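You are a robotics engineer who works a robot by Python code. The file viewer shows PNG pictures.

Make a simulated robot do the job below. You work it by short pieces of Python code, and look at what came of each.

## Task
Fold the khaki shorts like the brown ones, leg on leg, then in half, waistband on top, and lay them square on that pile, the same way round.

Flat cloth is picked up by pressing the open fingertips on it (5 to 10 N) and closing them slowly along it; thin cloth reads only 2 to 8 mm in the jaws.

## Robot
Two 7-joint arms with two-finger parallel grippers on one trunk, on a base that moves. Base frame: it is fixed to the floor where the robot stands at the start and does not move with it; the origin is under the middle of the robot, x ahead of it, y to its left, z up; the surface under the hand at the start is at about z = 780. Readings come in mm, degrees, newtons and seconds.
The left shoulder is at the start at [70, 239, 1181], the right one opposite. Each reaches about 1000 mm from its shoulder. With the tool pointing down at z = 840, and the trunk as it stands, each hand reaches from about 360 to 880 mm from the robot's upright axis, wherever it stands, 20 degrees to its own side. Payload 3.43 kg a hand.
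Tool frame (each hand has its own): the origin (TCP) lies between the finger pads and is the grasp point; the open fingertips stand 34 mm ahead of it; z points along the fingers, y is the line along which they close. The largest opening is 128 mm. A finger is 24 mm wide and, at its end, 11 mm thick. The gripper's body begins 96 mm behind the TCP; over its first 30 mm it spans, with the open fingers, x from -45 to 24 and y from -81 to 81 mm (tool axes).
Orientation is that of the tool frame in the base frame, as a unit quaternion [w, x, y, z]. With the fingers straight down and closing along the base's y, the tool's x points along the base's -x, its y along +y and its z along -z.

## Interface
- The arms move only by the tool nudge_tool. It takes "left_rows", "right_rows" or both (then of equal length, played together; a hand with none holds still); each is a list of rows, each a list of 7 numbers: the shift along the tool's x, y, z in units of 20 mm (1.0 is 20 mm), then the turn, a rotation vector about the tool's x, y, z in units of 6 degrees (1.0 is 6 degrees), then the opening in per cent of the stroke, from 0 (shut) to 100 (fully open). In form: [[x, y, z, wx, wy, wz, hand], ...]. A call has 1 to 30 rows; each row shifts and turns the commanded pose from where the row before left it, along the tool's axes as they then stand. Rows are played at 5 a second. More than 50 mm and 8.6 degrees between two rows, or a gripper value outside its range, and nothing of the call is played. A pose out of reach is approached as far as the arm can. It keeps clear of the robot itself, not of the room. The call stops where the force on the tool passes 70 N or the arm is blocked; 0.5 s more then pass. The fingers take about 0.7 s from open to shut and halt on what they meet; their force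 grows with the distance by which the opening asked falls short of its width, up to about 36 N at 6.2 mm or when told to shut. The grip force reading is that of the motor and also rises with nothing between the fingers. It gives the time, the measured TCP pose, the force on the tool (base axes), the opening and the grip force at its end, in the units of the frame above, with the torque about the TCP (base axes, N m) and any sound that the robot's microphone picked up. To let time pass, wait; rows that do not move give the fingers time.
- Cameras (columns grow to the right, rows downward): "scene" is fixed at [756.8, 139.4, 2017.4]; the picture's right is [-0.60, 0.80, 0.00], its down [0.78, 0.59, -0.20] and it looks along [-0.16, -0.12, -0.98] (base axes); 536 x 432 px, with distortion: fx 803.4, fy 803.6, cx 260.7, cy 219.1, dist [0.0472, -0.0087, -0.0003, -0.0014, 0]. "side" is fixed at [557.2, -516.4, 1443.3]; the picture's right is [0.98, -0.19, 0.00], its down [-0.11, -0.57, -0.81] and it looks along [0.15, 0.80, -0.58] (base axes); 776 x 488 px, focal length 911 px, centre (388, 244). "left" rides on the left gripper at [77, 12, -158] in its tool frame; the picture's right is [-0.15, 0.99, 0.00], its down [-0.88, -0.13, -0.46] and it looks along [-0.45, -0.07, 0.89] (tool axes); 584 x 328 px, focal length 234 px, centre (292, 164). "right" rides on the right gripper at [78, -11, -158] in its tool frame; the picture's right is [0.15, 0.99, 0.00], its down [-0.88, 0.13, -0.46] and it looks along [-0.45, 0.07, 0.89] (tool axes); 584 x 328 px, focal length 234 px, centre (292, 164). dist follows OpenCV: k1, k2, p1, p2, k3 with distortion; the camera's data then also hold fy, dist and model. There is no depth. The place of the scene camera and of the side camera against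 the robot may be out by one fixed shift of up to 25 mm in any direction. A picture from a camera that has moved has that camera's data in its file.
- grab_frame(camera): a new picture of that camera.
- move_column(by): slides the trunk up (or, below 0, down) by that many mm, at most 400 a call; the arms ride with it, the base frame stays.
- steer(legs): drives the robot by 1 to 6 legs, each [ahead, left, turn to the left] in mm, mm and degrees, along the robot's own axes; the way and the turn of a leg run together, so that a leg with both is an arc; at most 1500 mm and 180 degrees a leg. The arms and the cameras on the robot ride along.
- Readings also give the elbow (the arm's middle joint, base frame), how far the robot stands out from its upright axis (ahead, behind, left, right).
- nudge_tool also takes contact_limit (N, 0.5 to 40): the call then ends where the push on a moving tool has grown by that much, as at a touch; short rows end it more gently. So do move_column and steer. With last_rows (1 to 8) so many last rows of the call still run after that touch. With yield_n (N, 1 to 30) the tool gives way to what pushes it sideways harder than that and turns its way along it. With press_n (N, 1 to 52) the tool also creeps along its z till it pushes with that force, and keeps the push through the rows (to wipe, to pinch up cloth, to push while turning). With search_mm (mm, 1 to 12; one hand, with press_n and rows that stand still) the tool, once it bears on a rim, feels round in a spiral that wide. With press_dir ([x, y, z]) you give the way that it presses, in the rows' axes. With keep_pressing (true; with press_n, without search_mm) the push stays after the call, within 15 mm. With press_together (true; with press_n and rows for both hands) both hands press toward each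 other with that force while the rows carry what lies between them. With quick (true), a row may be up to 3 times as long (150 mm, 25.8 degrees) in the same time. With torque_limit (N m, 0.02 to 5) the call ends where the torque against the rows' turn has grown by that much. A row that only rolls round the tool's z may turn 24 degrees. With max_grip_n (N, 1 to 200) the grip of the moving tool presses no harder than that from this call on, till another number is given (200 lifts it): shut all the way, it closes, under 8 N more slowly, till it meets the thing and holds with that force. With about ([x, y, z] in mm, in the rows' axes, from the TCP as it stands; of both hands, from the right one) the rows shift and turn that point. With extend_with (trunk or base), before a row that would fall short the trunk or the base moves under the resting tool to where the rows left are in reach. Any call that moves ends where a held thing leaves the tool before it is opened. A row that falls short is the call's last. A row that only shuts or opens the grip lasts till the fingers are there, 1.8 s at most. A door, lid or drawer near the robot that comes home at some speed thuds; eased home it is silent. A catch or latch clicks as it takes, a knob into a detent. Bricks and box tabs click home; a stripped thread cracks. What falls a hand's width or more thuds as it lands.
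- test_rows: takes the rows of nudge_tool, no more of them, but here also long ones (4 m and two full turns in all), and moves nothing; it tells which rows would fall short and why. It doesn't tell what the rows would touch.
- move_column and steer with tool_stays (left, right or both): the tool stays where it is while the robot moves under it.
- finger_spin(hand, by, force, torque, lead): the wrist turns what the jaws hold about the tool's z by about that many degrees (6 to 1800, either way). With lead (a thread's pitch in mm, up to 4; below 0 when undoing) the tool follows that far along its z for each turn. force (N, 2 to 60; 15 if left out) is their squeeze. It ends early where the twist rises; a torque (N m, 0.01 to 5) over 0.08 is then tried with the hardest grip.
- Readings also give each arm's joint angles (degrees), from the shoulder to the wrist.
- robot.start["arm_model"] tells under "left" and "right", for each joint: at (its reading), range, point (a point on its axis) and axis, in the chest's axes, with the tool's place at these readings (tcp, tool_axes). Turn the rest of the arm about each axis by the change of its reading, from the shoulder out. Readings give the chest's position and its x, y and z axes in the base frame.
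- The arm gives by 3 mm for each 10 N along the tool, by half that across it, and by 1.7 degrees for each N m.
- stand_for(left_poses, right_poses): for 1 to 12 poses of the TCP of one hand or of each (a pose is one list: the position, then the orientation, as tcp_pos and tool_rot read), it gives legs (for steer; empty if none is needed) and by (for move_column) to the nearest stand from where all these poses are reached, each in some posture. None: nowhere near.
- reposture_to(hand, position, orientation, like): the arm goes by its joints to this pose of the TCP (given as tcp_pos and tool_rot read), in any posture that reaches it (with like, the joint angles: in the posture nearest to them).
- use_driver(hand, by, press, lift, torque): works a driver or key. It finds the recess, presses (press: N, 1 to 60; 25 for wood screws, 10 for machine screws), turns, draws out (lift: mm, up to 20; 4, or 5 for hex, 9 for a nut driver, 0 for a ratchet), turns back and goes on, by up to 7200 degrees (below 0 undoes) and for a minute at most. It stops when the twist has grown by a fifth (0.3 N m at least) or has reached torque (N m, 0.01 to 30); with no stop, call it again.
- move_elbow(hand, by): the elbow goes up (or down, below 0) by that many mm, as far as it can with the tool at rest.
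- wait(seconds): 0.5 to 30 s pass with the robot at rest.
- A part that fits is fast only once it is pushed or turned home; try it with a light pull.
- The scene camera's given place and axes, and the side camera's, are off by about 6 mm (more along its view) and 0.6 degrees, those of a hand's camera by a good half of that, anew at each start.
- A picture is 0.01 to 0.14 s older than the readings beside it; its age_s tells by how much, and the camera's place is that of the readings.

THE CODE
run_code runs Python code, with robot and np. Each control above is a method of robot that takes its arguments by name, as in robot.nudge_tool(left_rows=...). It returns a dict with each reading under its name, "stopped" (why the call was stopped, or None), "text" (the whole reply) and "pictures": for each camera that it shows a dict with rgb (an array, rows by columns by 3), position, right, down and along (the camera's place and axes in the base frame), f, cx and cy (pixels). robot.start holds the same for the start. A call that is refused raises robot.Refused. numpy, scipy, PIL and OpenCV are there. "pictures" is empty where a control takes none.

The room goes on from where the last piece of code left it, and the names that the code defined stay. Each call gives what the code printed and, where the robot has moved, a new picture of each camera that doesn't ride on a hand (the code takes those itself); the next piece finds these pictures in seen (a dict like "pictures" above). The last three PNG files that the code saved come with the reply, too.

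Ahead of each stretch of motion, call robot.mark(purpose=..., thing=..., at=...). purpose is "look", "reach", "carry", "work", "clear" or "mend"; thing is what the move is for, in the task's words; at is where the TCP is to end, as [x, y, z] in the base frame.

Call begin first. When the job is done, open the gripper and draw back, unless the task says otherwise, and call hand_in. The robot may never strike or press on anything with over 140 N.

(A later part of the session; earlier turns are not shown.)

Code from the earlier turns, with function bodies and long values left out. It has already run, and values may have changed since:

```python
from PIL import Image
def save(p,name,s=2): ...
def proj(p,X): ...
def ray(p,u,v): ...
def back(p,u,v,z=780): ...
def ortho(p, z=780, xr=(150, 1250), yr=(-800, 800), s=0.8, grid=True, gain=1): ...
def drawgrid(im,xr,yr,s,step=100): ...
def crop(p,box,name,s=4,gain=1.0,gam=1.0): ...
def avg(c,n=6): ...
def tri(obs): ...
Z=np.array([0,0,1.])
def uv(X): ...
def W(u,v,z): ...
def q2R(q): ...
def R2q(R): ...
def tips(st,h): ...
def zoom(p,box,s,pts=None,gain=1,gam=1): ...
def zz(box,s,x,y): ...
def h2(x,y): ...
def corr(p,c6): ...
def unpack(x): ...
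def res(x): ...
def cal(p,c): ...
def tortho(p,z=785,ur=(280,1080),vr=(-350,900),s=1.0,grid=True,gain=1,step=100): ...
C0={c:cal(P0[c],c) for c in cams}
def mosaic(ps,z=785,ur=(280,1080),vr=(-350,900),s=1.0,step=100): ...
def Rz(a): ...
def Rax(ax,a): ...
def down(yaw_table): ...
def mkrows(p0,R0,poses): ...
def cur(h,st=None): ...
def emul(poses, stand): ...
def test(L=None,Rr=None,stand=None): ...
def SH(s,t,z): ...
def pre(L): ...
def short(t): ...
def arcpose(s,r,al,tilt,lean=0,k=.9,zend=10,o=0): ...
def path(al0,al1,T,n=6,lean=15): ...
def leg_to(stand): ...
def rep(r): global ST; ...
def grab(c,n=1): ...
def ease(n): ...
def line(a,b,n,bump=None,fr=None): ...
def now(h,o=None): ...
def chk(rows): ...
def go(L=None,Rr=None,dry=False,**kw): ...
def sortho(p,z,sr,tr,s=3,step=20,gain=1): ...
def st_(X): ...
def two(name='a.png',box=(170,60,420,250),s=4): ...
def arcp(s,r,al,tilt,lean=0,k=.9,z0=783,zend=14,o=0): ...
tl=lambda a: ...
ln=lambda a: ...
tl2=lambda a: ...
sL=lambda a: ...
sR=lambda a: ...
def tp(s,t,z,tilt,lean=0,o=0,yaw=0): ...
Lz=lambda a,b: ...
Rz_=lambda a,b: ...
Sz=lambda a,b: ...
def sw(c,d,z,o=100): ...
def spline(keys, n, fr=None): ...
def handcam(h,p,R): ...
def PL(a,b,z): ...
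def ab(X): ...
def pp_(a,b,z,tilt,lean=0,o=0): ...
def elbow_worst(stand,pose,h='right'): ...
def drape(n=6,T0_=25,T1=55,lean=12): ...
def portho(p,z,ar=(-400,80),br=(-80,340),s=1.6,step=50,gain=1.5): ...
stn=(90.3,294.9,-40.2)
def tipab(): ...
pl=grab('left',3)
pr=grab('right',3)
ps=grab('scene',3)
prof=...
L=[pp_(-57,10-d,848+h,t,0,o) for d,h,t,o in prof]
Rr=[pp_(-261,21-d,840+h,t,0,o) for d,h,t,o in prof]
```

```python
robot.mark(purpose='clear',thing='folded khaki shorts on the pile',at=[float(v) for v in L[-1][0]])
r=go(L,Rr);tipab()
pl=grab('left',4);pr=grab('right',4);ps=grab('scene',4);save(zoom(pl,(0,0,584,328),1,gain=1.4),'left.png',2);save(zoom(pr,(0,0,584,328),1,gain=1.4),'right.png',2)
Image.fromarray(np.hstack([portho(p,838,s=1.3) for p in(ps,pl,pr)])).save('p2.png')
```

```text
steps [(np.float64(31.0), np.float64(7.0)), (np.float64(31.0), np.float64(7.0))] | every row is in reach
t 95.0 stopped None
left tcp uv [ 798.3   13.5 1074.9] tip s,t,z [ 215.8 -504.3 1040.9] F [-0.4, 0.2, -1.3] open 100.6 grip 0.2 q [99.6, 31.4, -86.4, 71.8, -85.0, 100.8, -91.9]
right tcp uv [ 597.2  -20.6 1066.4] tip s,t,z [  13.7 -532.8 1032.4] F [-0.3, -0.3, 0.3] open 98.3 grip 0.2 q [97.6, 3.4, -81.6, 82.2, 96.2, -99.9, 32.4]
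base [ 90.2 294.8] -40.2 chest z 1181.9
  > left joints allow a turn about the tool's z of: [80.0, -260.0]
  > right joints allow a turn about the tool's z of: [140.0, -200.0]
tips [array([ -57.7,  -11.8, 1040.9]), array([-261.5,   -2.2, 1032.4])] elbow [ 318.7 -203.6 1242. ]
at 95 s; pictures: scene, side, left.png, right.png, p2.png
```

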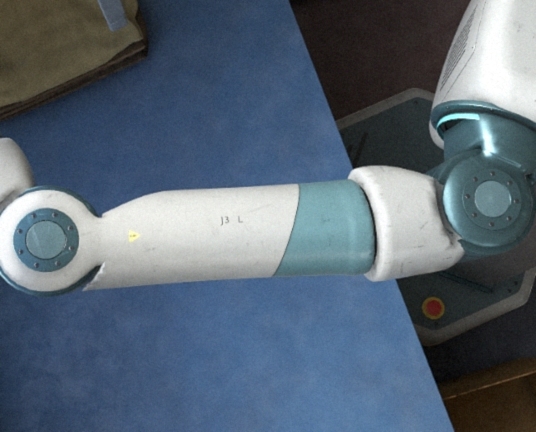

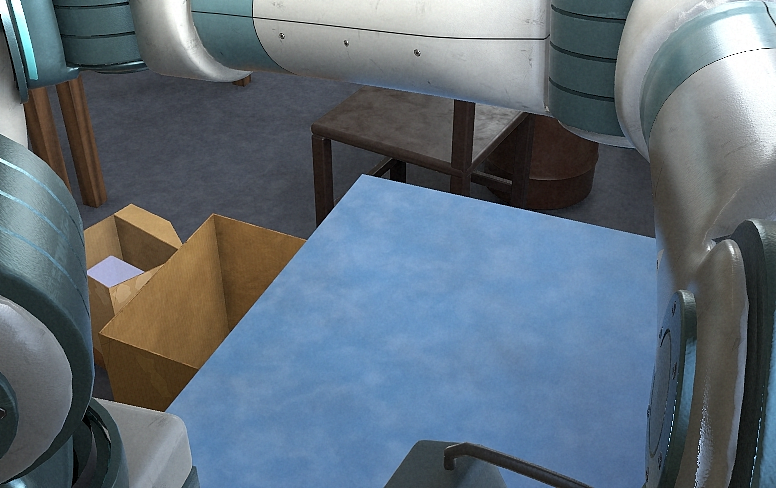

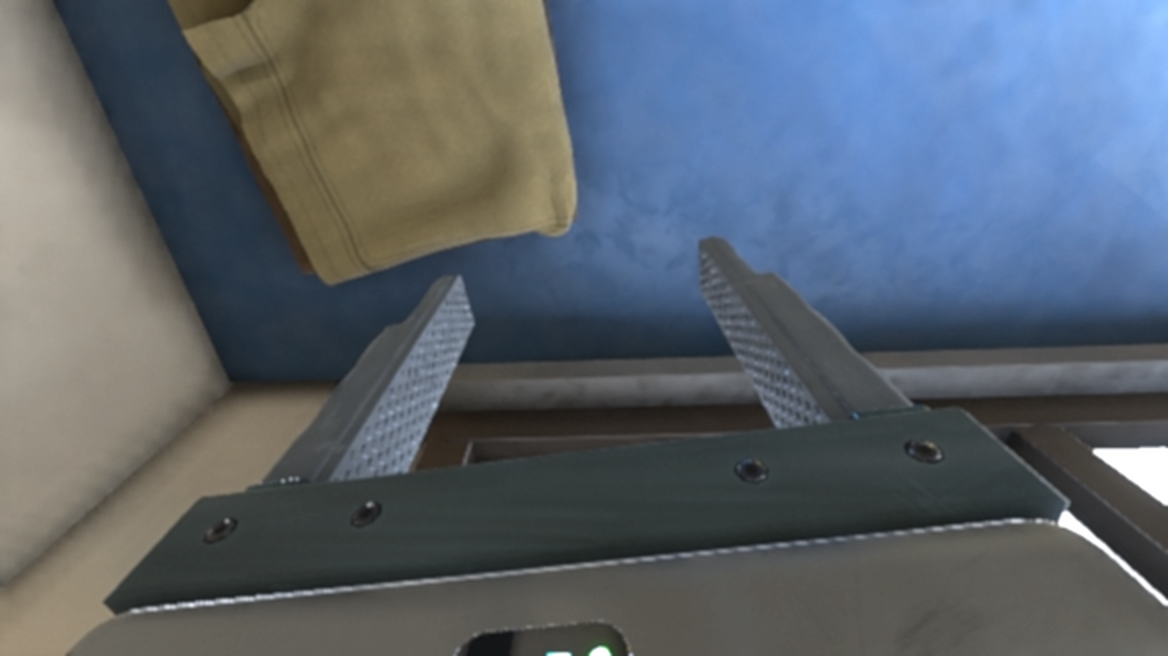

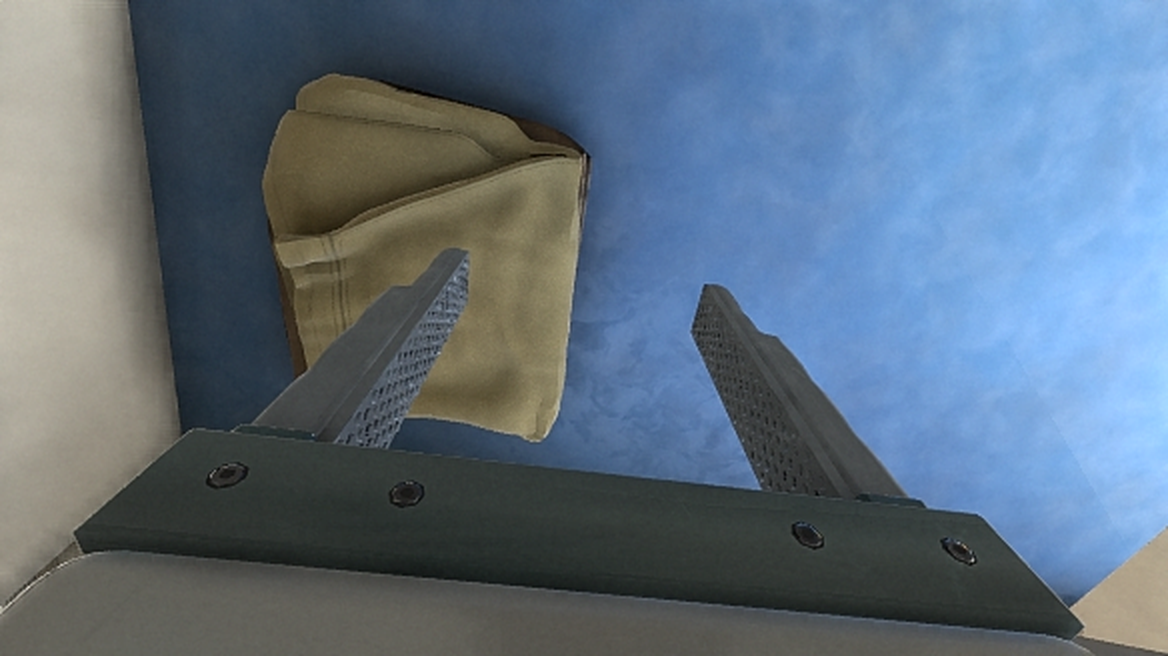

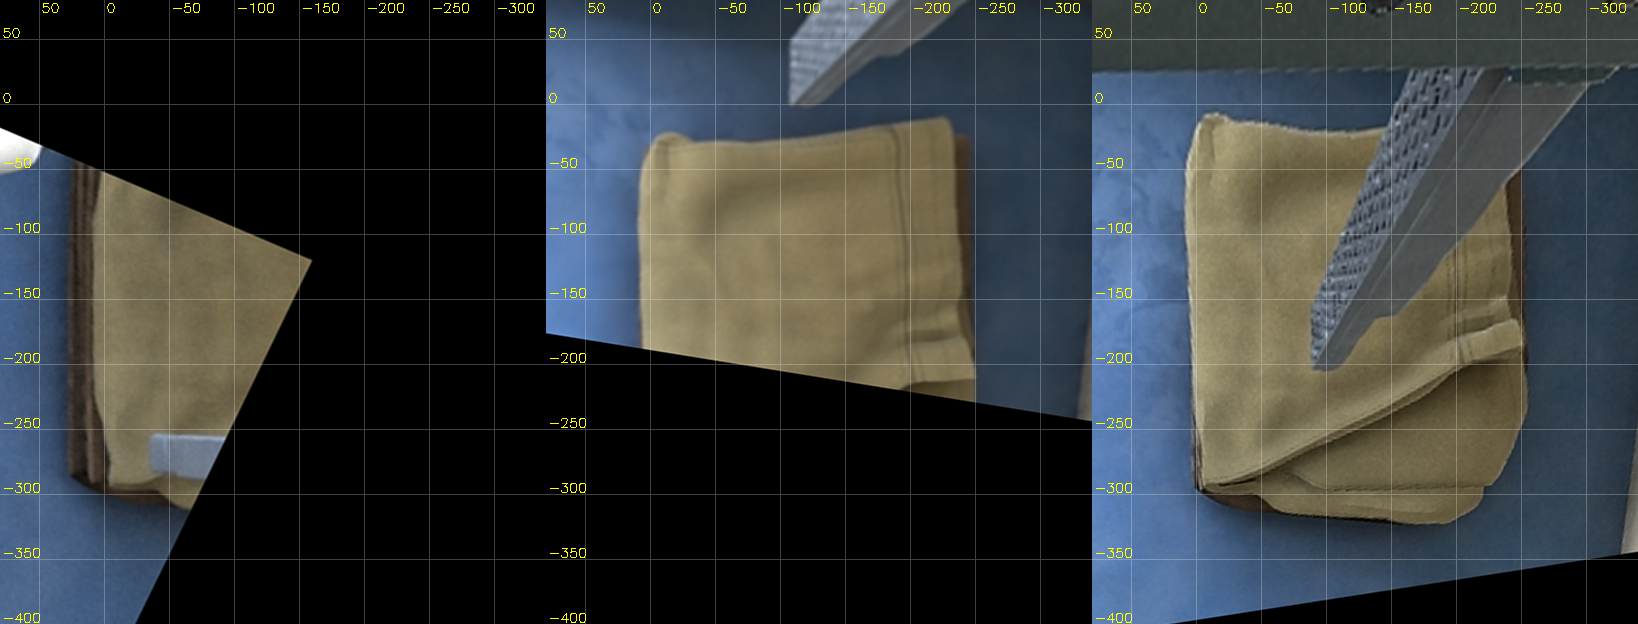

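```python
pl=grab('left',8);pr=grab('right',8)
Image.fromarray(zoom(pr,(115,20,315,235),6,gain=2.0)).save('z1.png')
Image.fromarray(zoom(pl,(70,0,310,160),5,gain=1.7)).save('z2.png')
for n,o in dict(waist_corner=[(pl,*h2(183,31)),(pr,*h2(273,241))],wrinkle=[(pl,*h2(203,66)),(pr,*h2(283,268))],far_fold=[(pl,*h2(560,236)),(pr,*h2(537,441))],seam=[(pl,*h2(240,14)),(pr,*h2(331,237))]).items():
    X,e=tri(o);print(n,ab(X),e)
```

```text
waist_corner [-203.7  226.   876.2] [2.3 2.3]
wrinkle [-183.1  221.4  878. ] [1.4 1.4]
far_fold [-28.2  10.5 860.6] [0.6 0.6]
seam [-208.8  190.4  864.2] [0.6 0.6]
at 95 s; pictures: z1.png, z2.png
```

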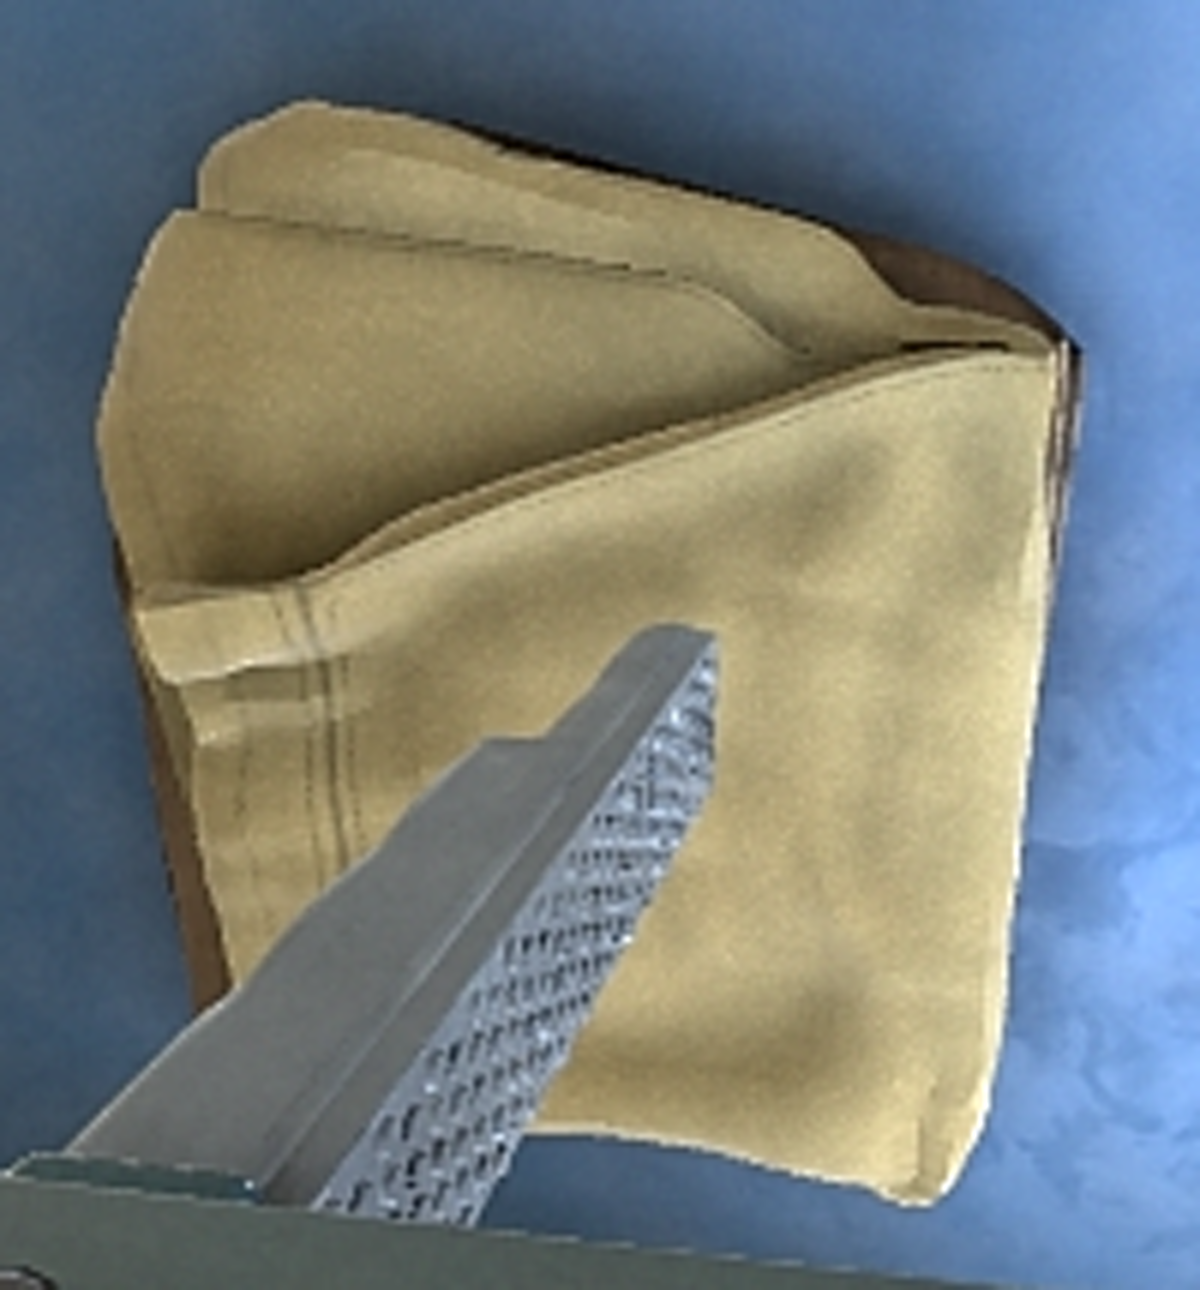

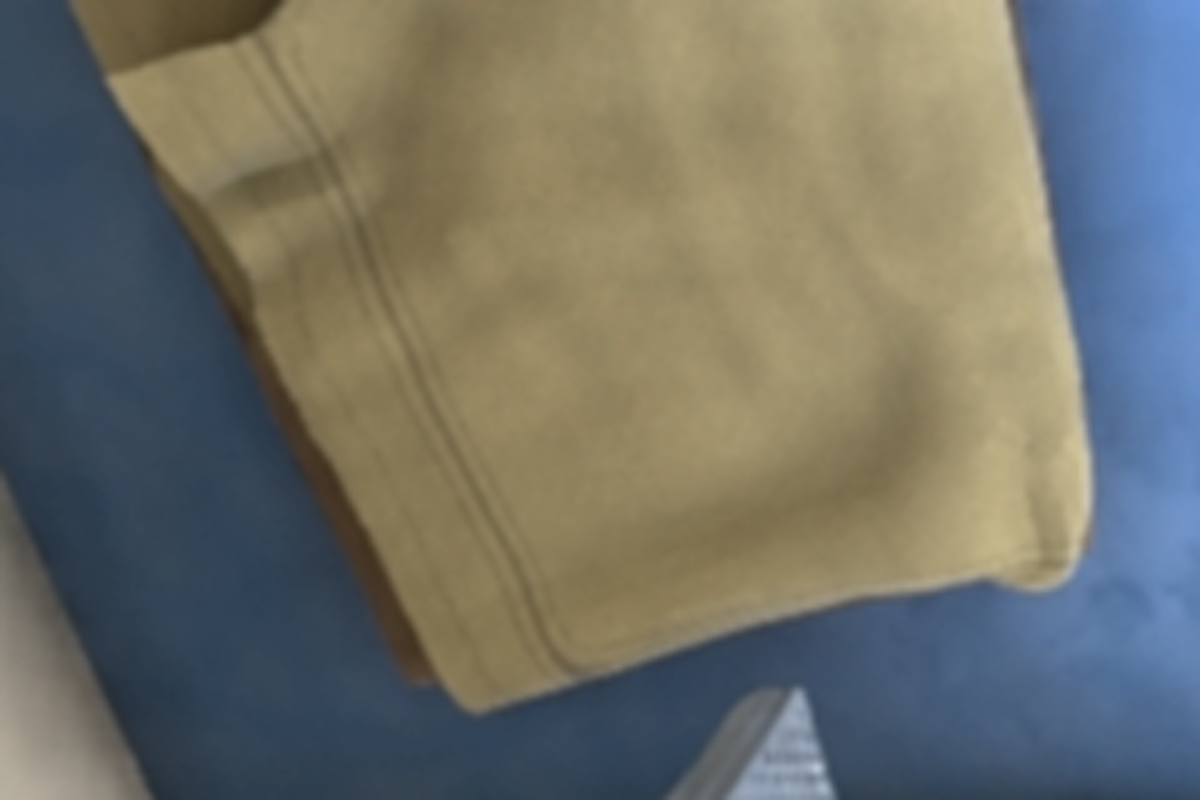

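```python
keys=[now('right'),pp_(-215,130,985,0,10,45),pp_(-184,203,910,0,14,16),pp_(-186,205,882,0,14,16),pp_(-195,205,852,0,14,16)]
Rr=spline(keys,15)
print('elbow worst',min(elbow_worst(stn,q)[1][1] for q in Rr))
robot.mark(purpose='mend',thing='raised waistband corner of the khaki shorts',at=[float(v) for v in pp_(-195,205,840,0,14)[0]])
r=go(None,Rr);tipab()
r=robot.nudge_tool(right_rows=[[0,0,0,0,0,0,16/1.28]]*15,press_n=5,press_dir=[float(v) for v in cur('right')[1].T@(-Z)]);rep(r);tipab()
pl=grab('left',2);pr=grab('right',2);save(zoom(pl,(0,0,584,328),1,gain=1.4),'left2.png',2);save(zoom(pr,(0,0,584,328),1,gain=1.4),'right2.png',2)
```

```text
elbow worst -238.0
steps [(np.float64(26.6), np.float64(1.6))] | every row is in reach
t 98.5 stopped None
left tcp uv [ 798.2   13.3 1074.9] tip s,t,z [ 215.7 -504.5 1040.9] F [-0.3, 0.9, -1.3] open 100.6 grip 0.0 q [99.6, 31.5, -86.4, 71.9, -85.0, 100.8, -91.9]
right tcp uv [ 680.4 -220.3  885.4] tip s,t,z [  99.3 -734.   852.4] F [0.4, 0.0, 0.2] open 16.4 grip 0.1 q [82.4, 10.4, -85.4, 59.4, 81.3, -74.9, 1.6]
base [ 90.3 294.7] -40.2 chest z 1181.4
  > right joints allow a turn about the tool's z of: [170.0, -170.0]
tips [array([ -57.8,  -11.5, 1040.9]), array([-195.1,  206.1,  852.4])] elbow [ 283.8 -241.6 1126. ]
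t 101.8 stopped None
left tcp uv [ 798.2   13.3 1074.8] tip s,t,z [ 215.7 -504.5 1040.8] F [-0.3, 0.6, -1.7] open 100.6 grip 0.0 q [99.6, 31.5, -86.4, 71.9, -85.0, 100.8, -91.9]
right tcp uv [ 680.5 -219.7  863.5] tip s,t,z [  99.4 -733.5  830.5] F [0.2, -0.6, 2.1] open 16.0 grip 0.0 q [80.7, 10.0, -85.6, 58.5, 80.2, -73.5, 1.1]
base [ 90.3 294.7] -40.2 chest z 1181.4
  > right joints allow a turn about the tool's z of: [170.0, -170.0]
tips [array([ -57.8,  -11.5, 1040.8]), array([-194.9,  205.6,  830.5])] elbow [ 284.3 -238.9 1113. ]
at 102 s; pictures: scene, side, left2.png, right2.png
```

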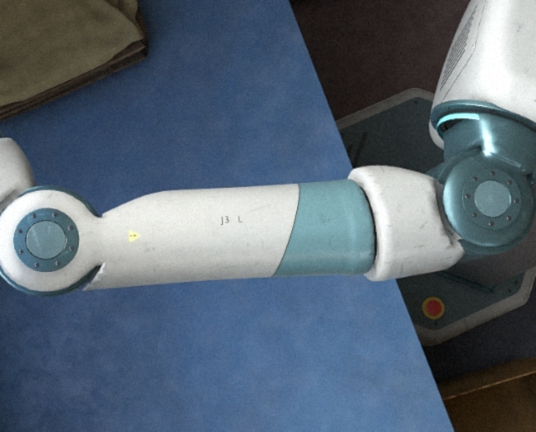

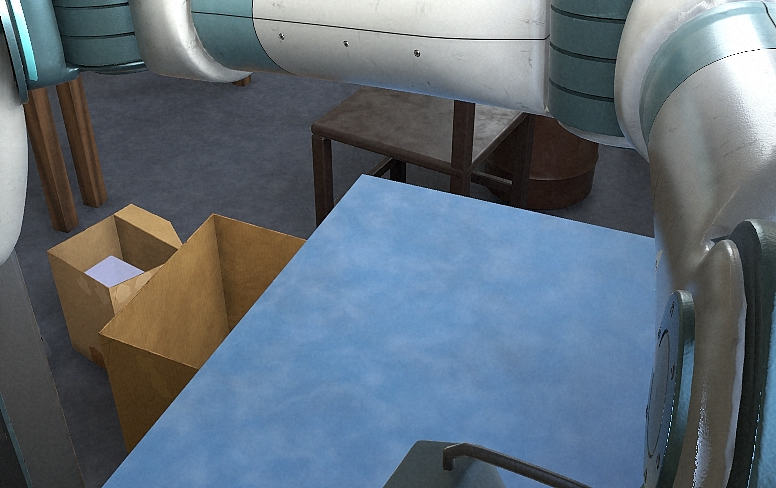

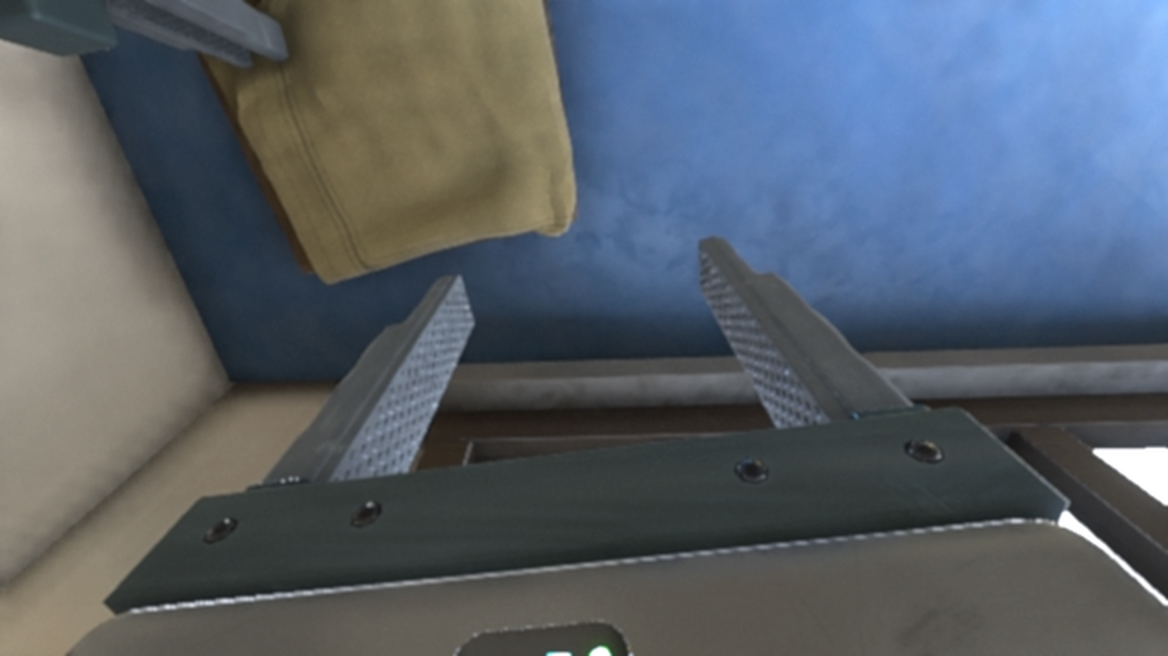

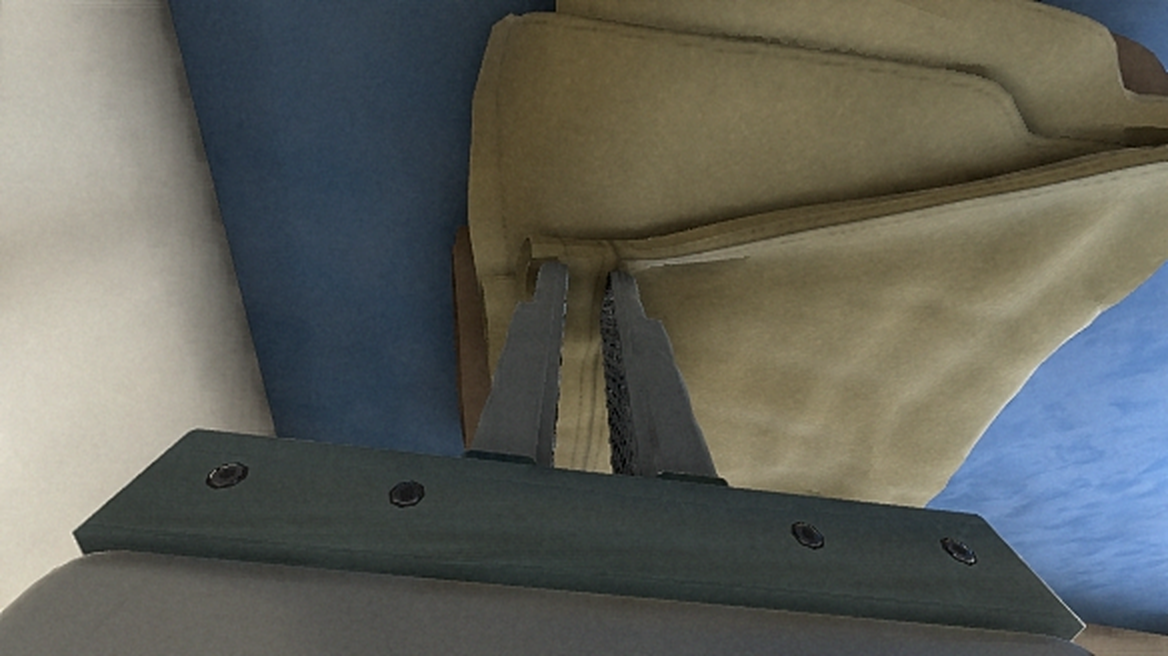

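```python
r=robot.wait(seconds=5);rep(r)
keys=[now('right',16),pp_(-195,205,860,0,14,16),pp_(-200,195,920,0,13,45),pp_(-235,140,1030,0,6,128)]
Rr=spline(keys,13)
print('elbow worst',min(elbow_worst(stn,q)[1][1] for q in Rr))
robot.mark(purpose='clear',thing='folded khaki shorts on the pile',at=[float(v) for v in Rr[-1][0]])
r=go(None,Rr);tipab()
pl=grab('left',6);pr=grab('right',6);ps=grab('scene',4)
Image.fromarray(zoom(pr,(170,30,420,230),5,gain=2.0)).save('f1.png')
Image.fromarray(zoom(pl,(70,0,310,160),5,gain=1.7)).save('f2.png')
Image.fromarray(np.hstack([portho(C0['scene'],812,s=1.3,gain=2),portho(ps,812,s=1.3,gain=2),portho(pr,838,s=1.3,gain=2)])).save('f3.png')
```

```text
t 106.8 stopped None
left tcp uv [ 798.2   13.3 1074.8] tip s,t,z [ 215.7 -504.5 1040.8] F [-0.3, 0.9, -1.5] open 100.6 grip 0.0 q [99.6, 31.5, -86.4, 71.9, -85.0, 100.8, -91.9]
right tcp uv [ 680.5 -219.7  862.8] tip s,t,z [  99.4 -733.5  829.8] F [0.2, -0.5, 1.8] open 16.0 grip 0.0 q [80.6, 10.0, -85.6, 58.5, 80.2, -73.4, 1.1]
base [ 90.3 294.7] -40.2 chest z 1181.4
elbow worst -241.0
steps [(np.float64(19.9), np.float64(1.1))] | every row is in reach
t 109.9 stopped None
left tcp uv [ 798.3   13.3 1074.8] tip s,t,z [ 215.8 -504.4 1040.8] F [-0.4, 0.7, -1.4] open 100.6 grip 0.2 q [99.9, 31.3, -86.3, 71.6, -84.9, 101.1, -92.0]
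right tcp uv [ 636.3 -159.6 1062.6] tip s,t,z [  52.6 -672.4 1028.8] F [0.2, 0.3, -0.7] open 127.9 grip 0.1 q [96.4, 9.9, -81.1, 69.1, 90.9, -95.3, 12.5]
base [ 90.3 294.7] -40.2 chest z 1177.4
  > right joints allow a turn about the tool's z of: [160.0, -180.0]
tips [array([ -57.7,  -11.6, 1040.8]), array([-235.8,  140.4, 1028.8])] elbow [ 286.3 -240.  1228. ]
at 110 s; pictures: scene, side, f1.png, f2.png, f3.png
```

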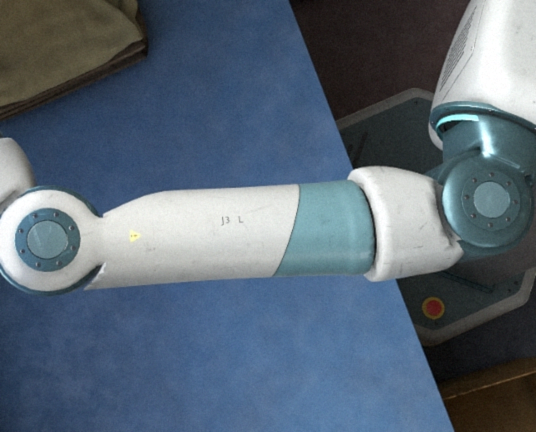

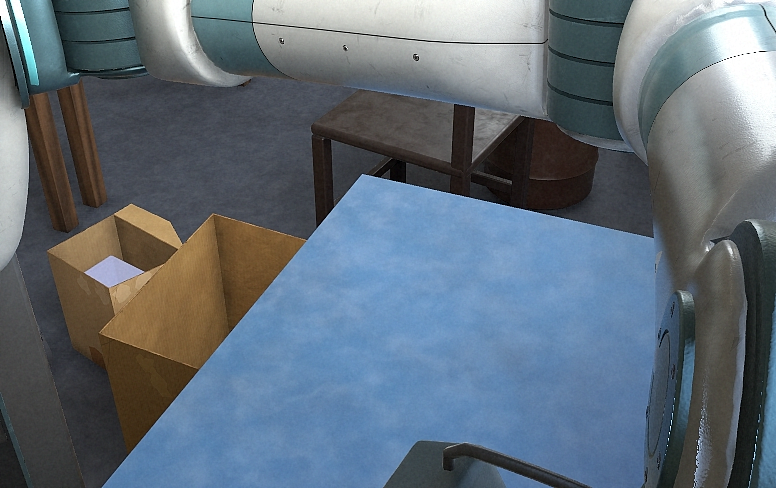

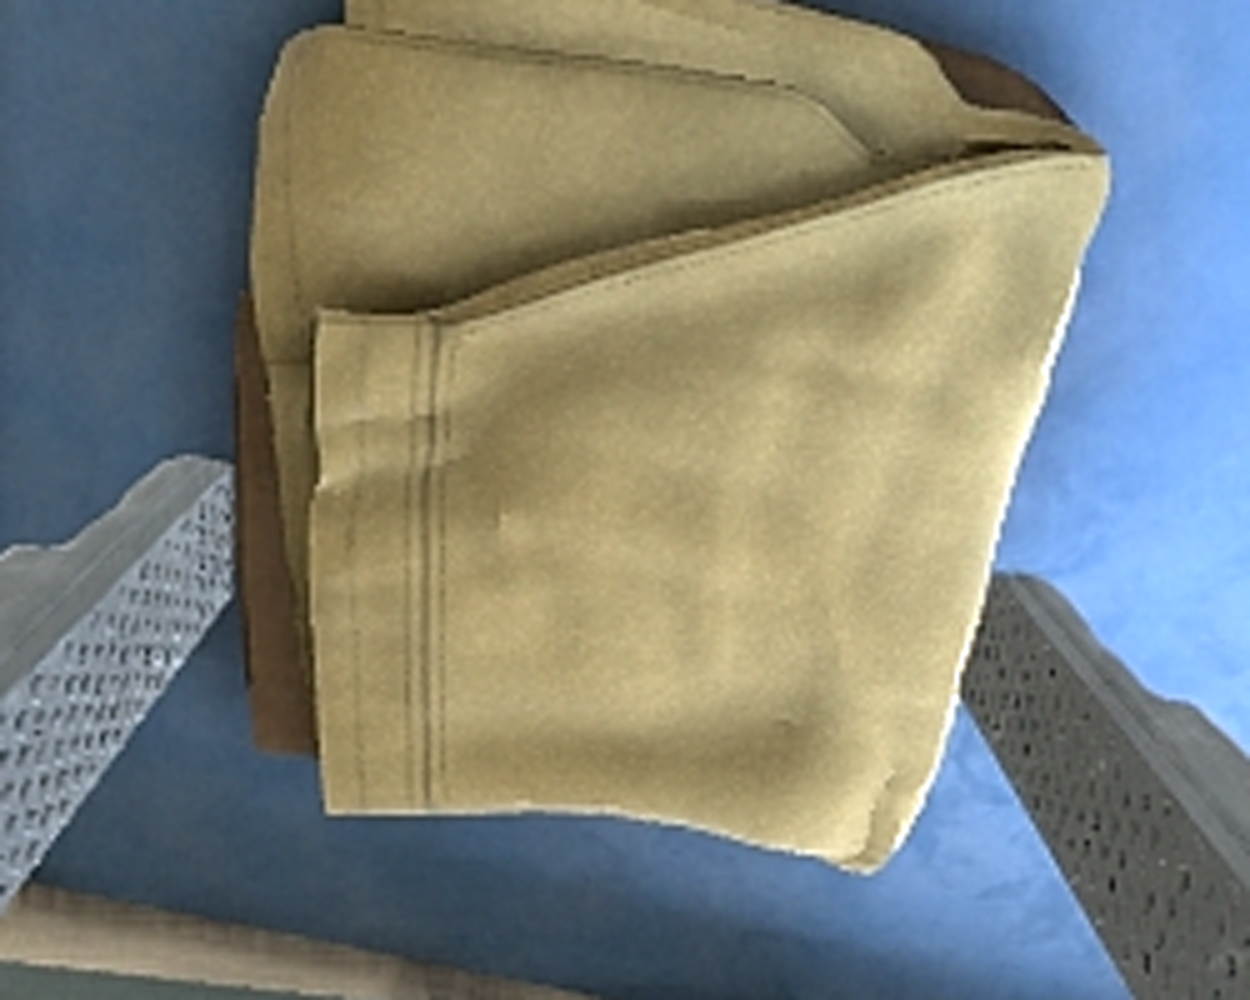

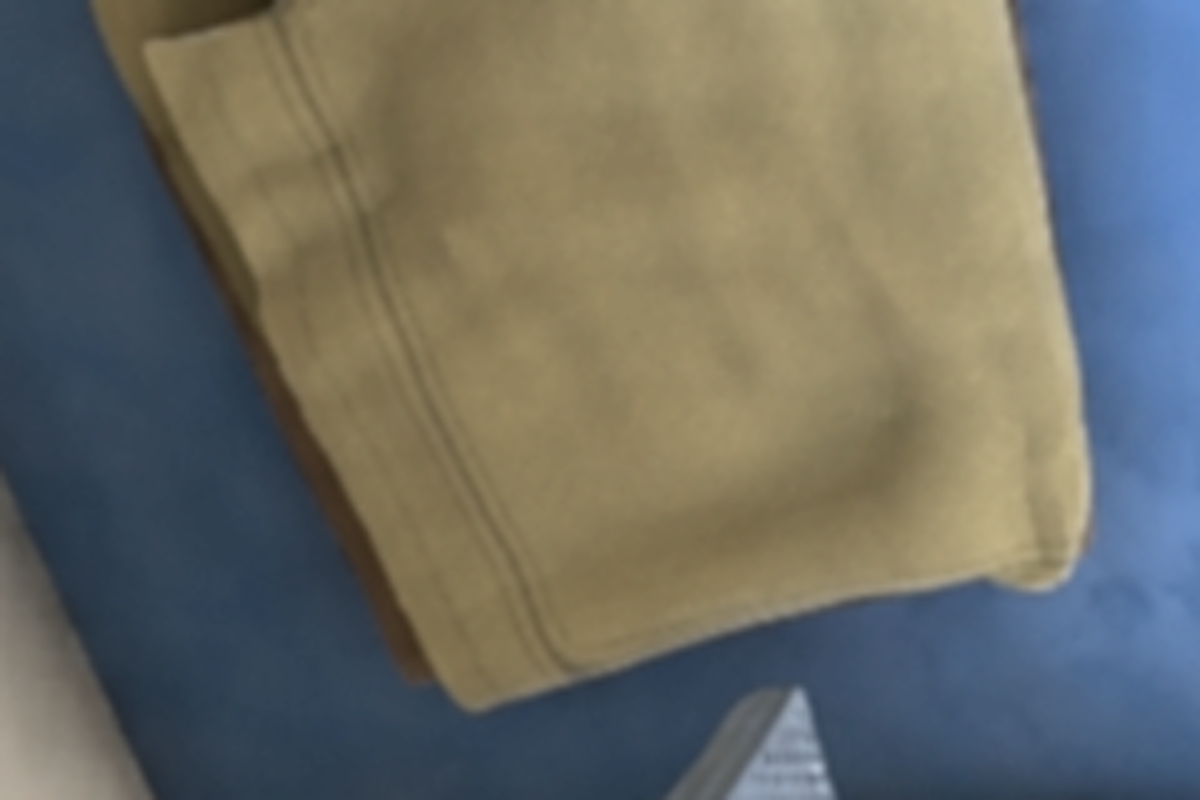

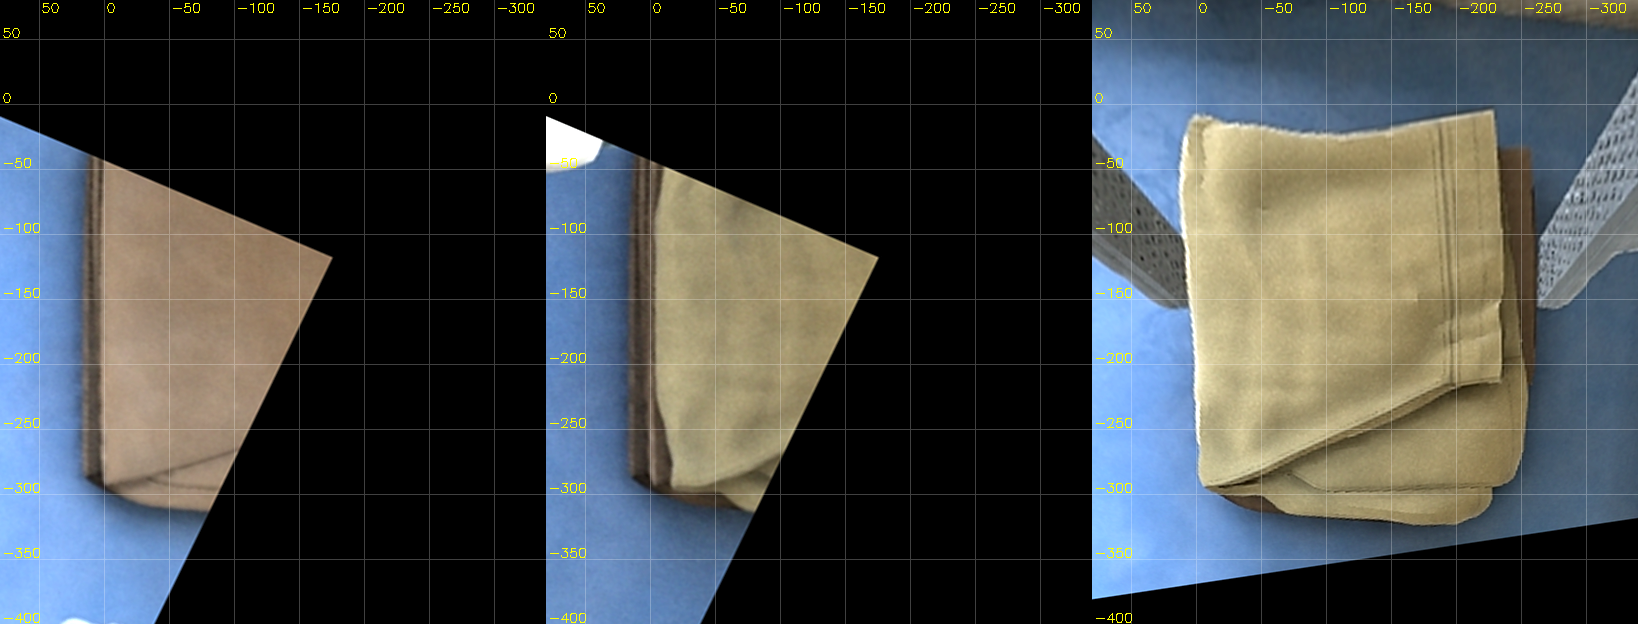

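```python
for n,o in dict(waist_near=[(pl,*zz((70,0),5,143,42)),(pr,*zz((170,30),5,318,320))],waist_far=[(pl,*zz((70,0),5,472,713)),(pr,*zz((170,30),5,326,813))],fold_far=[(pl,*zz((70,0),5,1045,592)),(pr,*zz((170,30),5,868,876))],fold_near=[(ps,139,39),(pr,*zz((170,30),5,1108,157))],brown_waist_far=[(pl,*zz((70,0),5,405,685)),(pr,*zz((170,30),5,255,750))]).items():
    X,e=tri(o);print(n,ab(X),e)
```

```text
waist_near [-214.6  231.1  846.9] [1.6 1.6]
waist_far [-11.  226.6 842.4] [1.7 1.7]
fold_far [-30.   11.4 864.8] [1.5 1.5]
fold_near [-291.     5.5  836.2] [2.8 2.8]
brown_waist_far [-18.3 262.2 817.4] [1.3 1.3]
at 110 s; pictures: none, as the robot has not moved
```

Request:
hand_in()

```text
Handed in.
```

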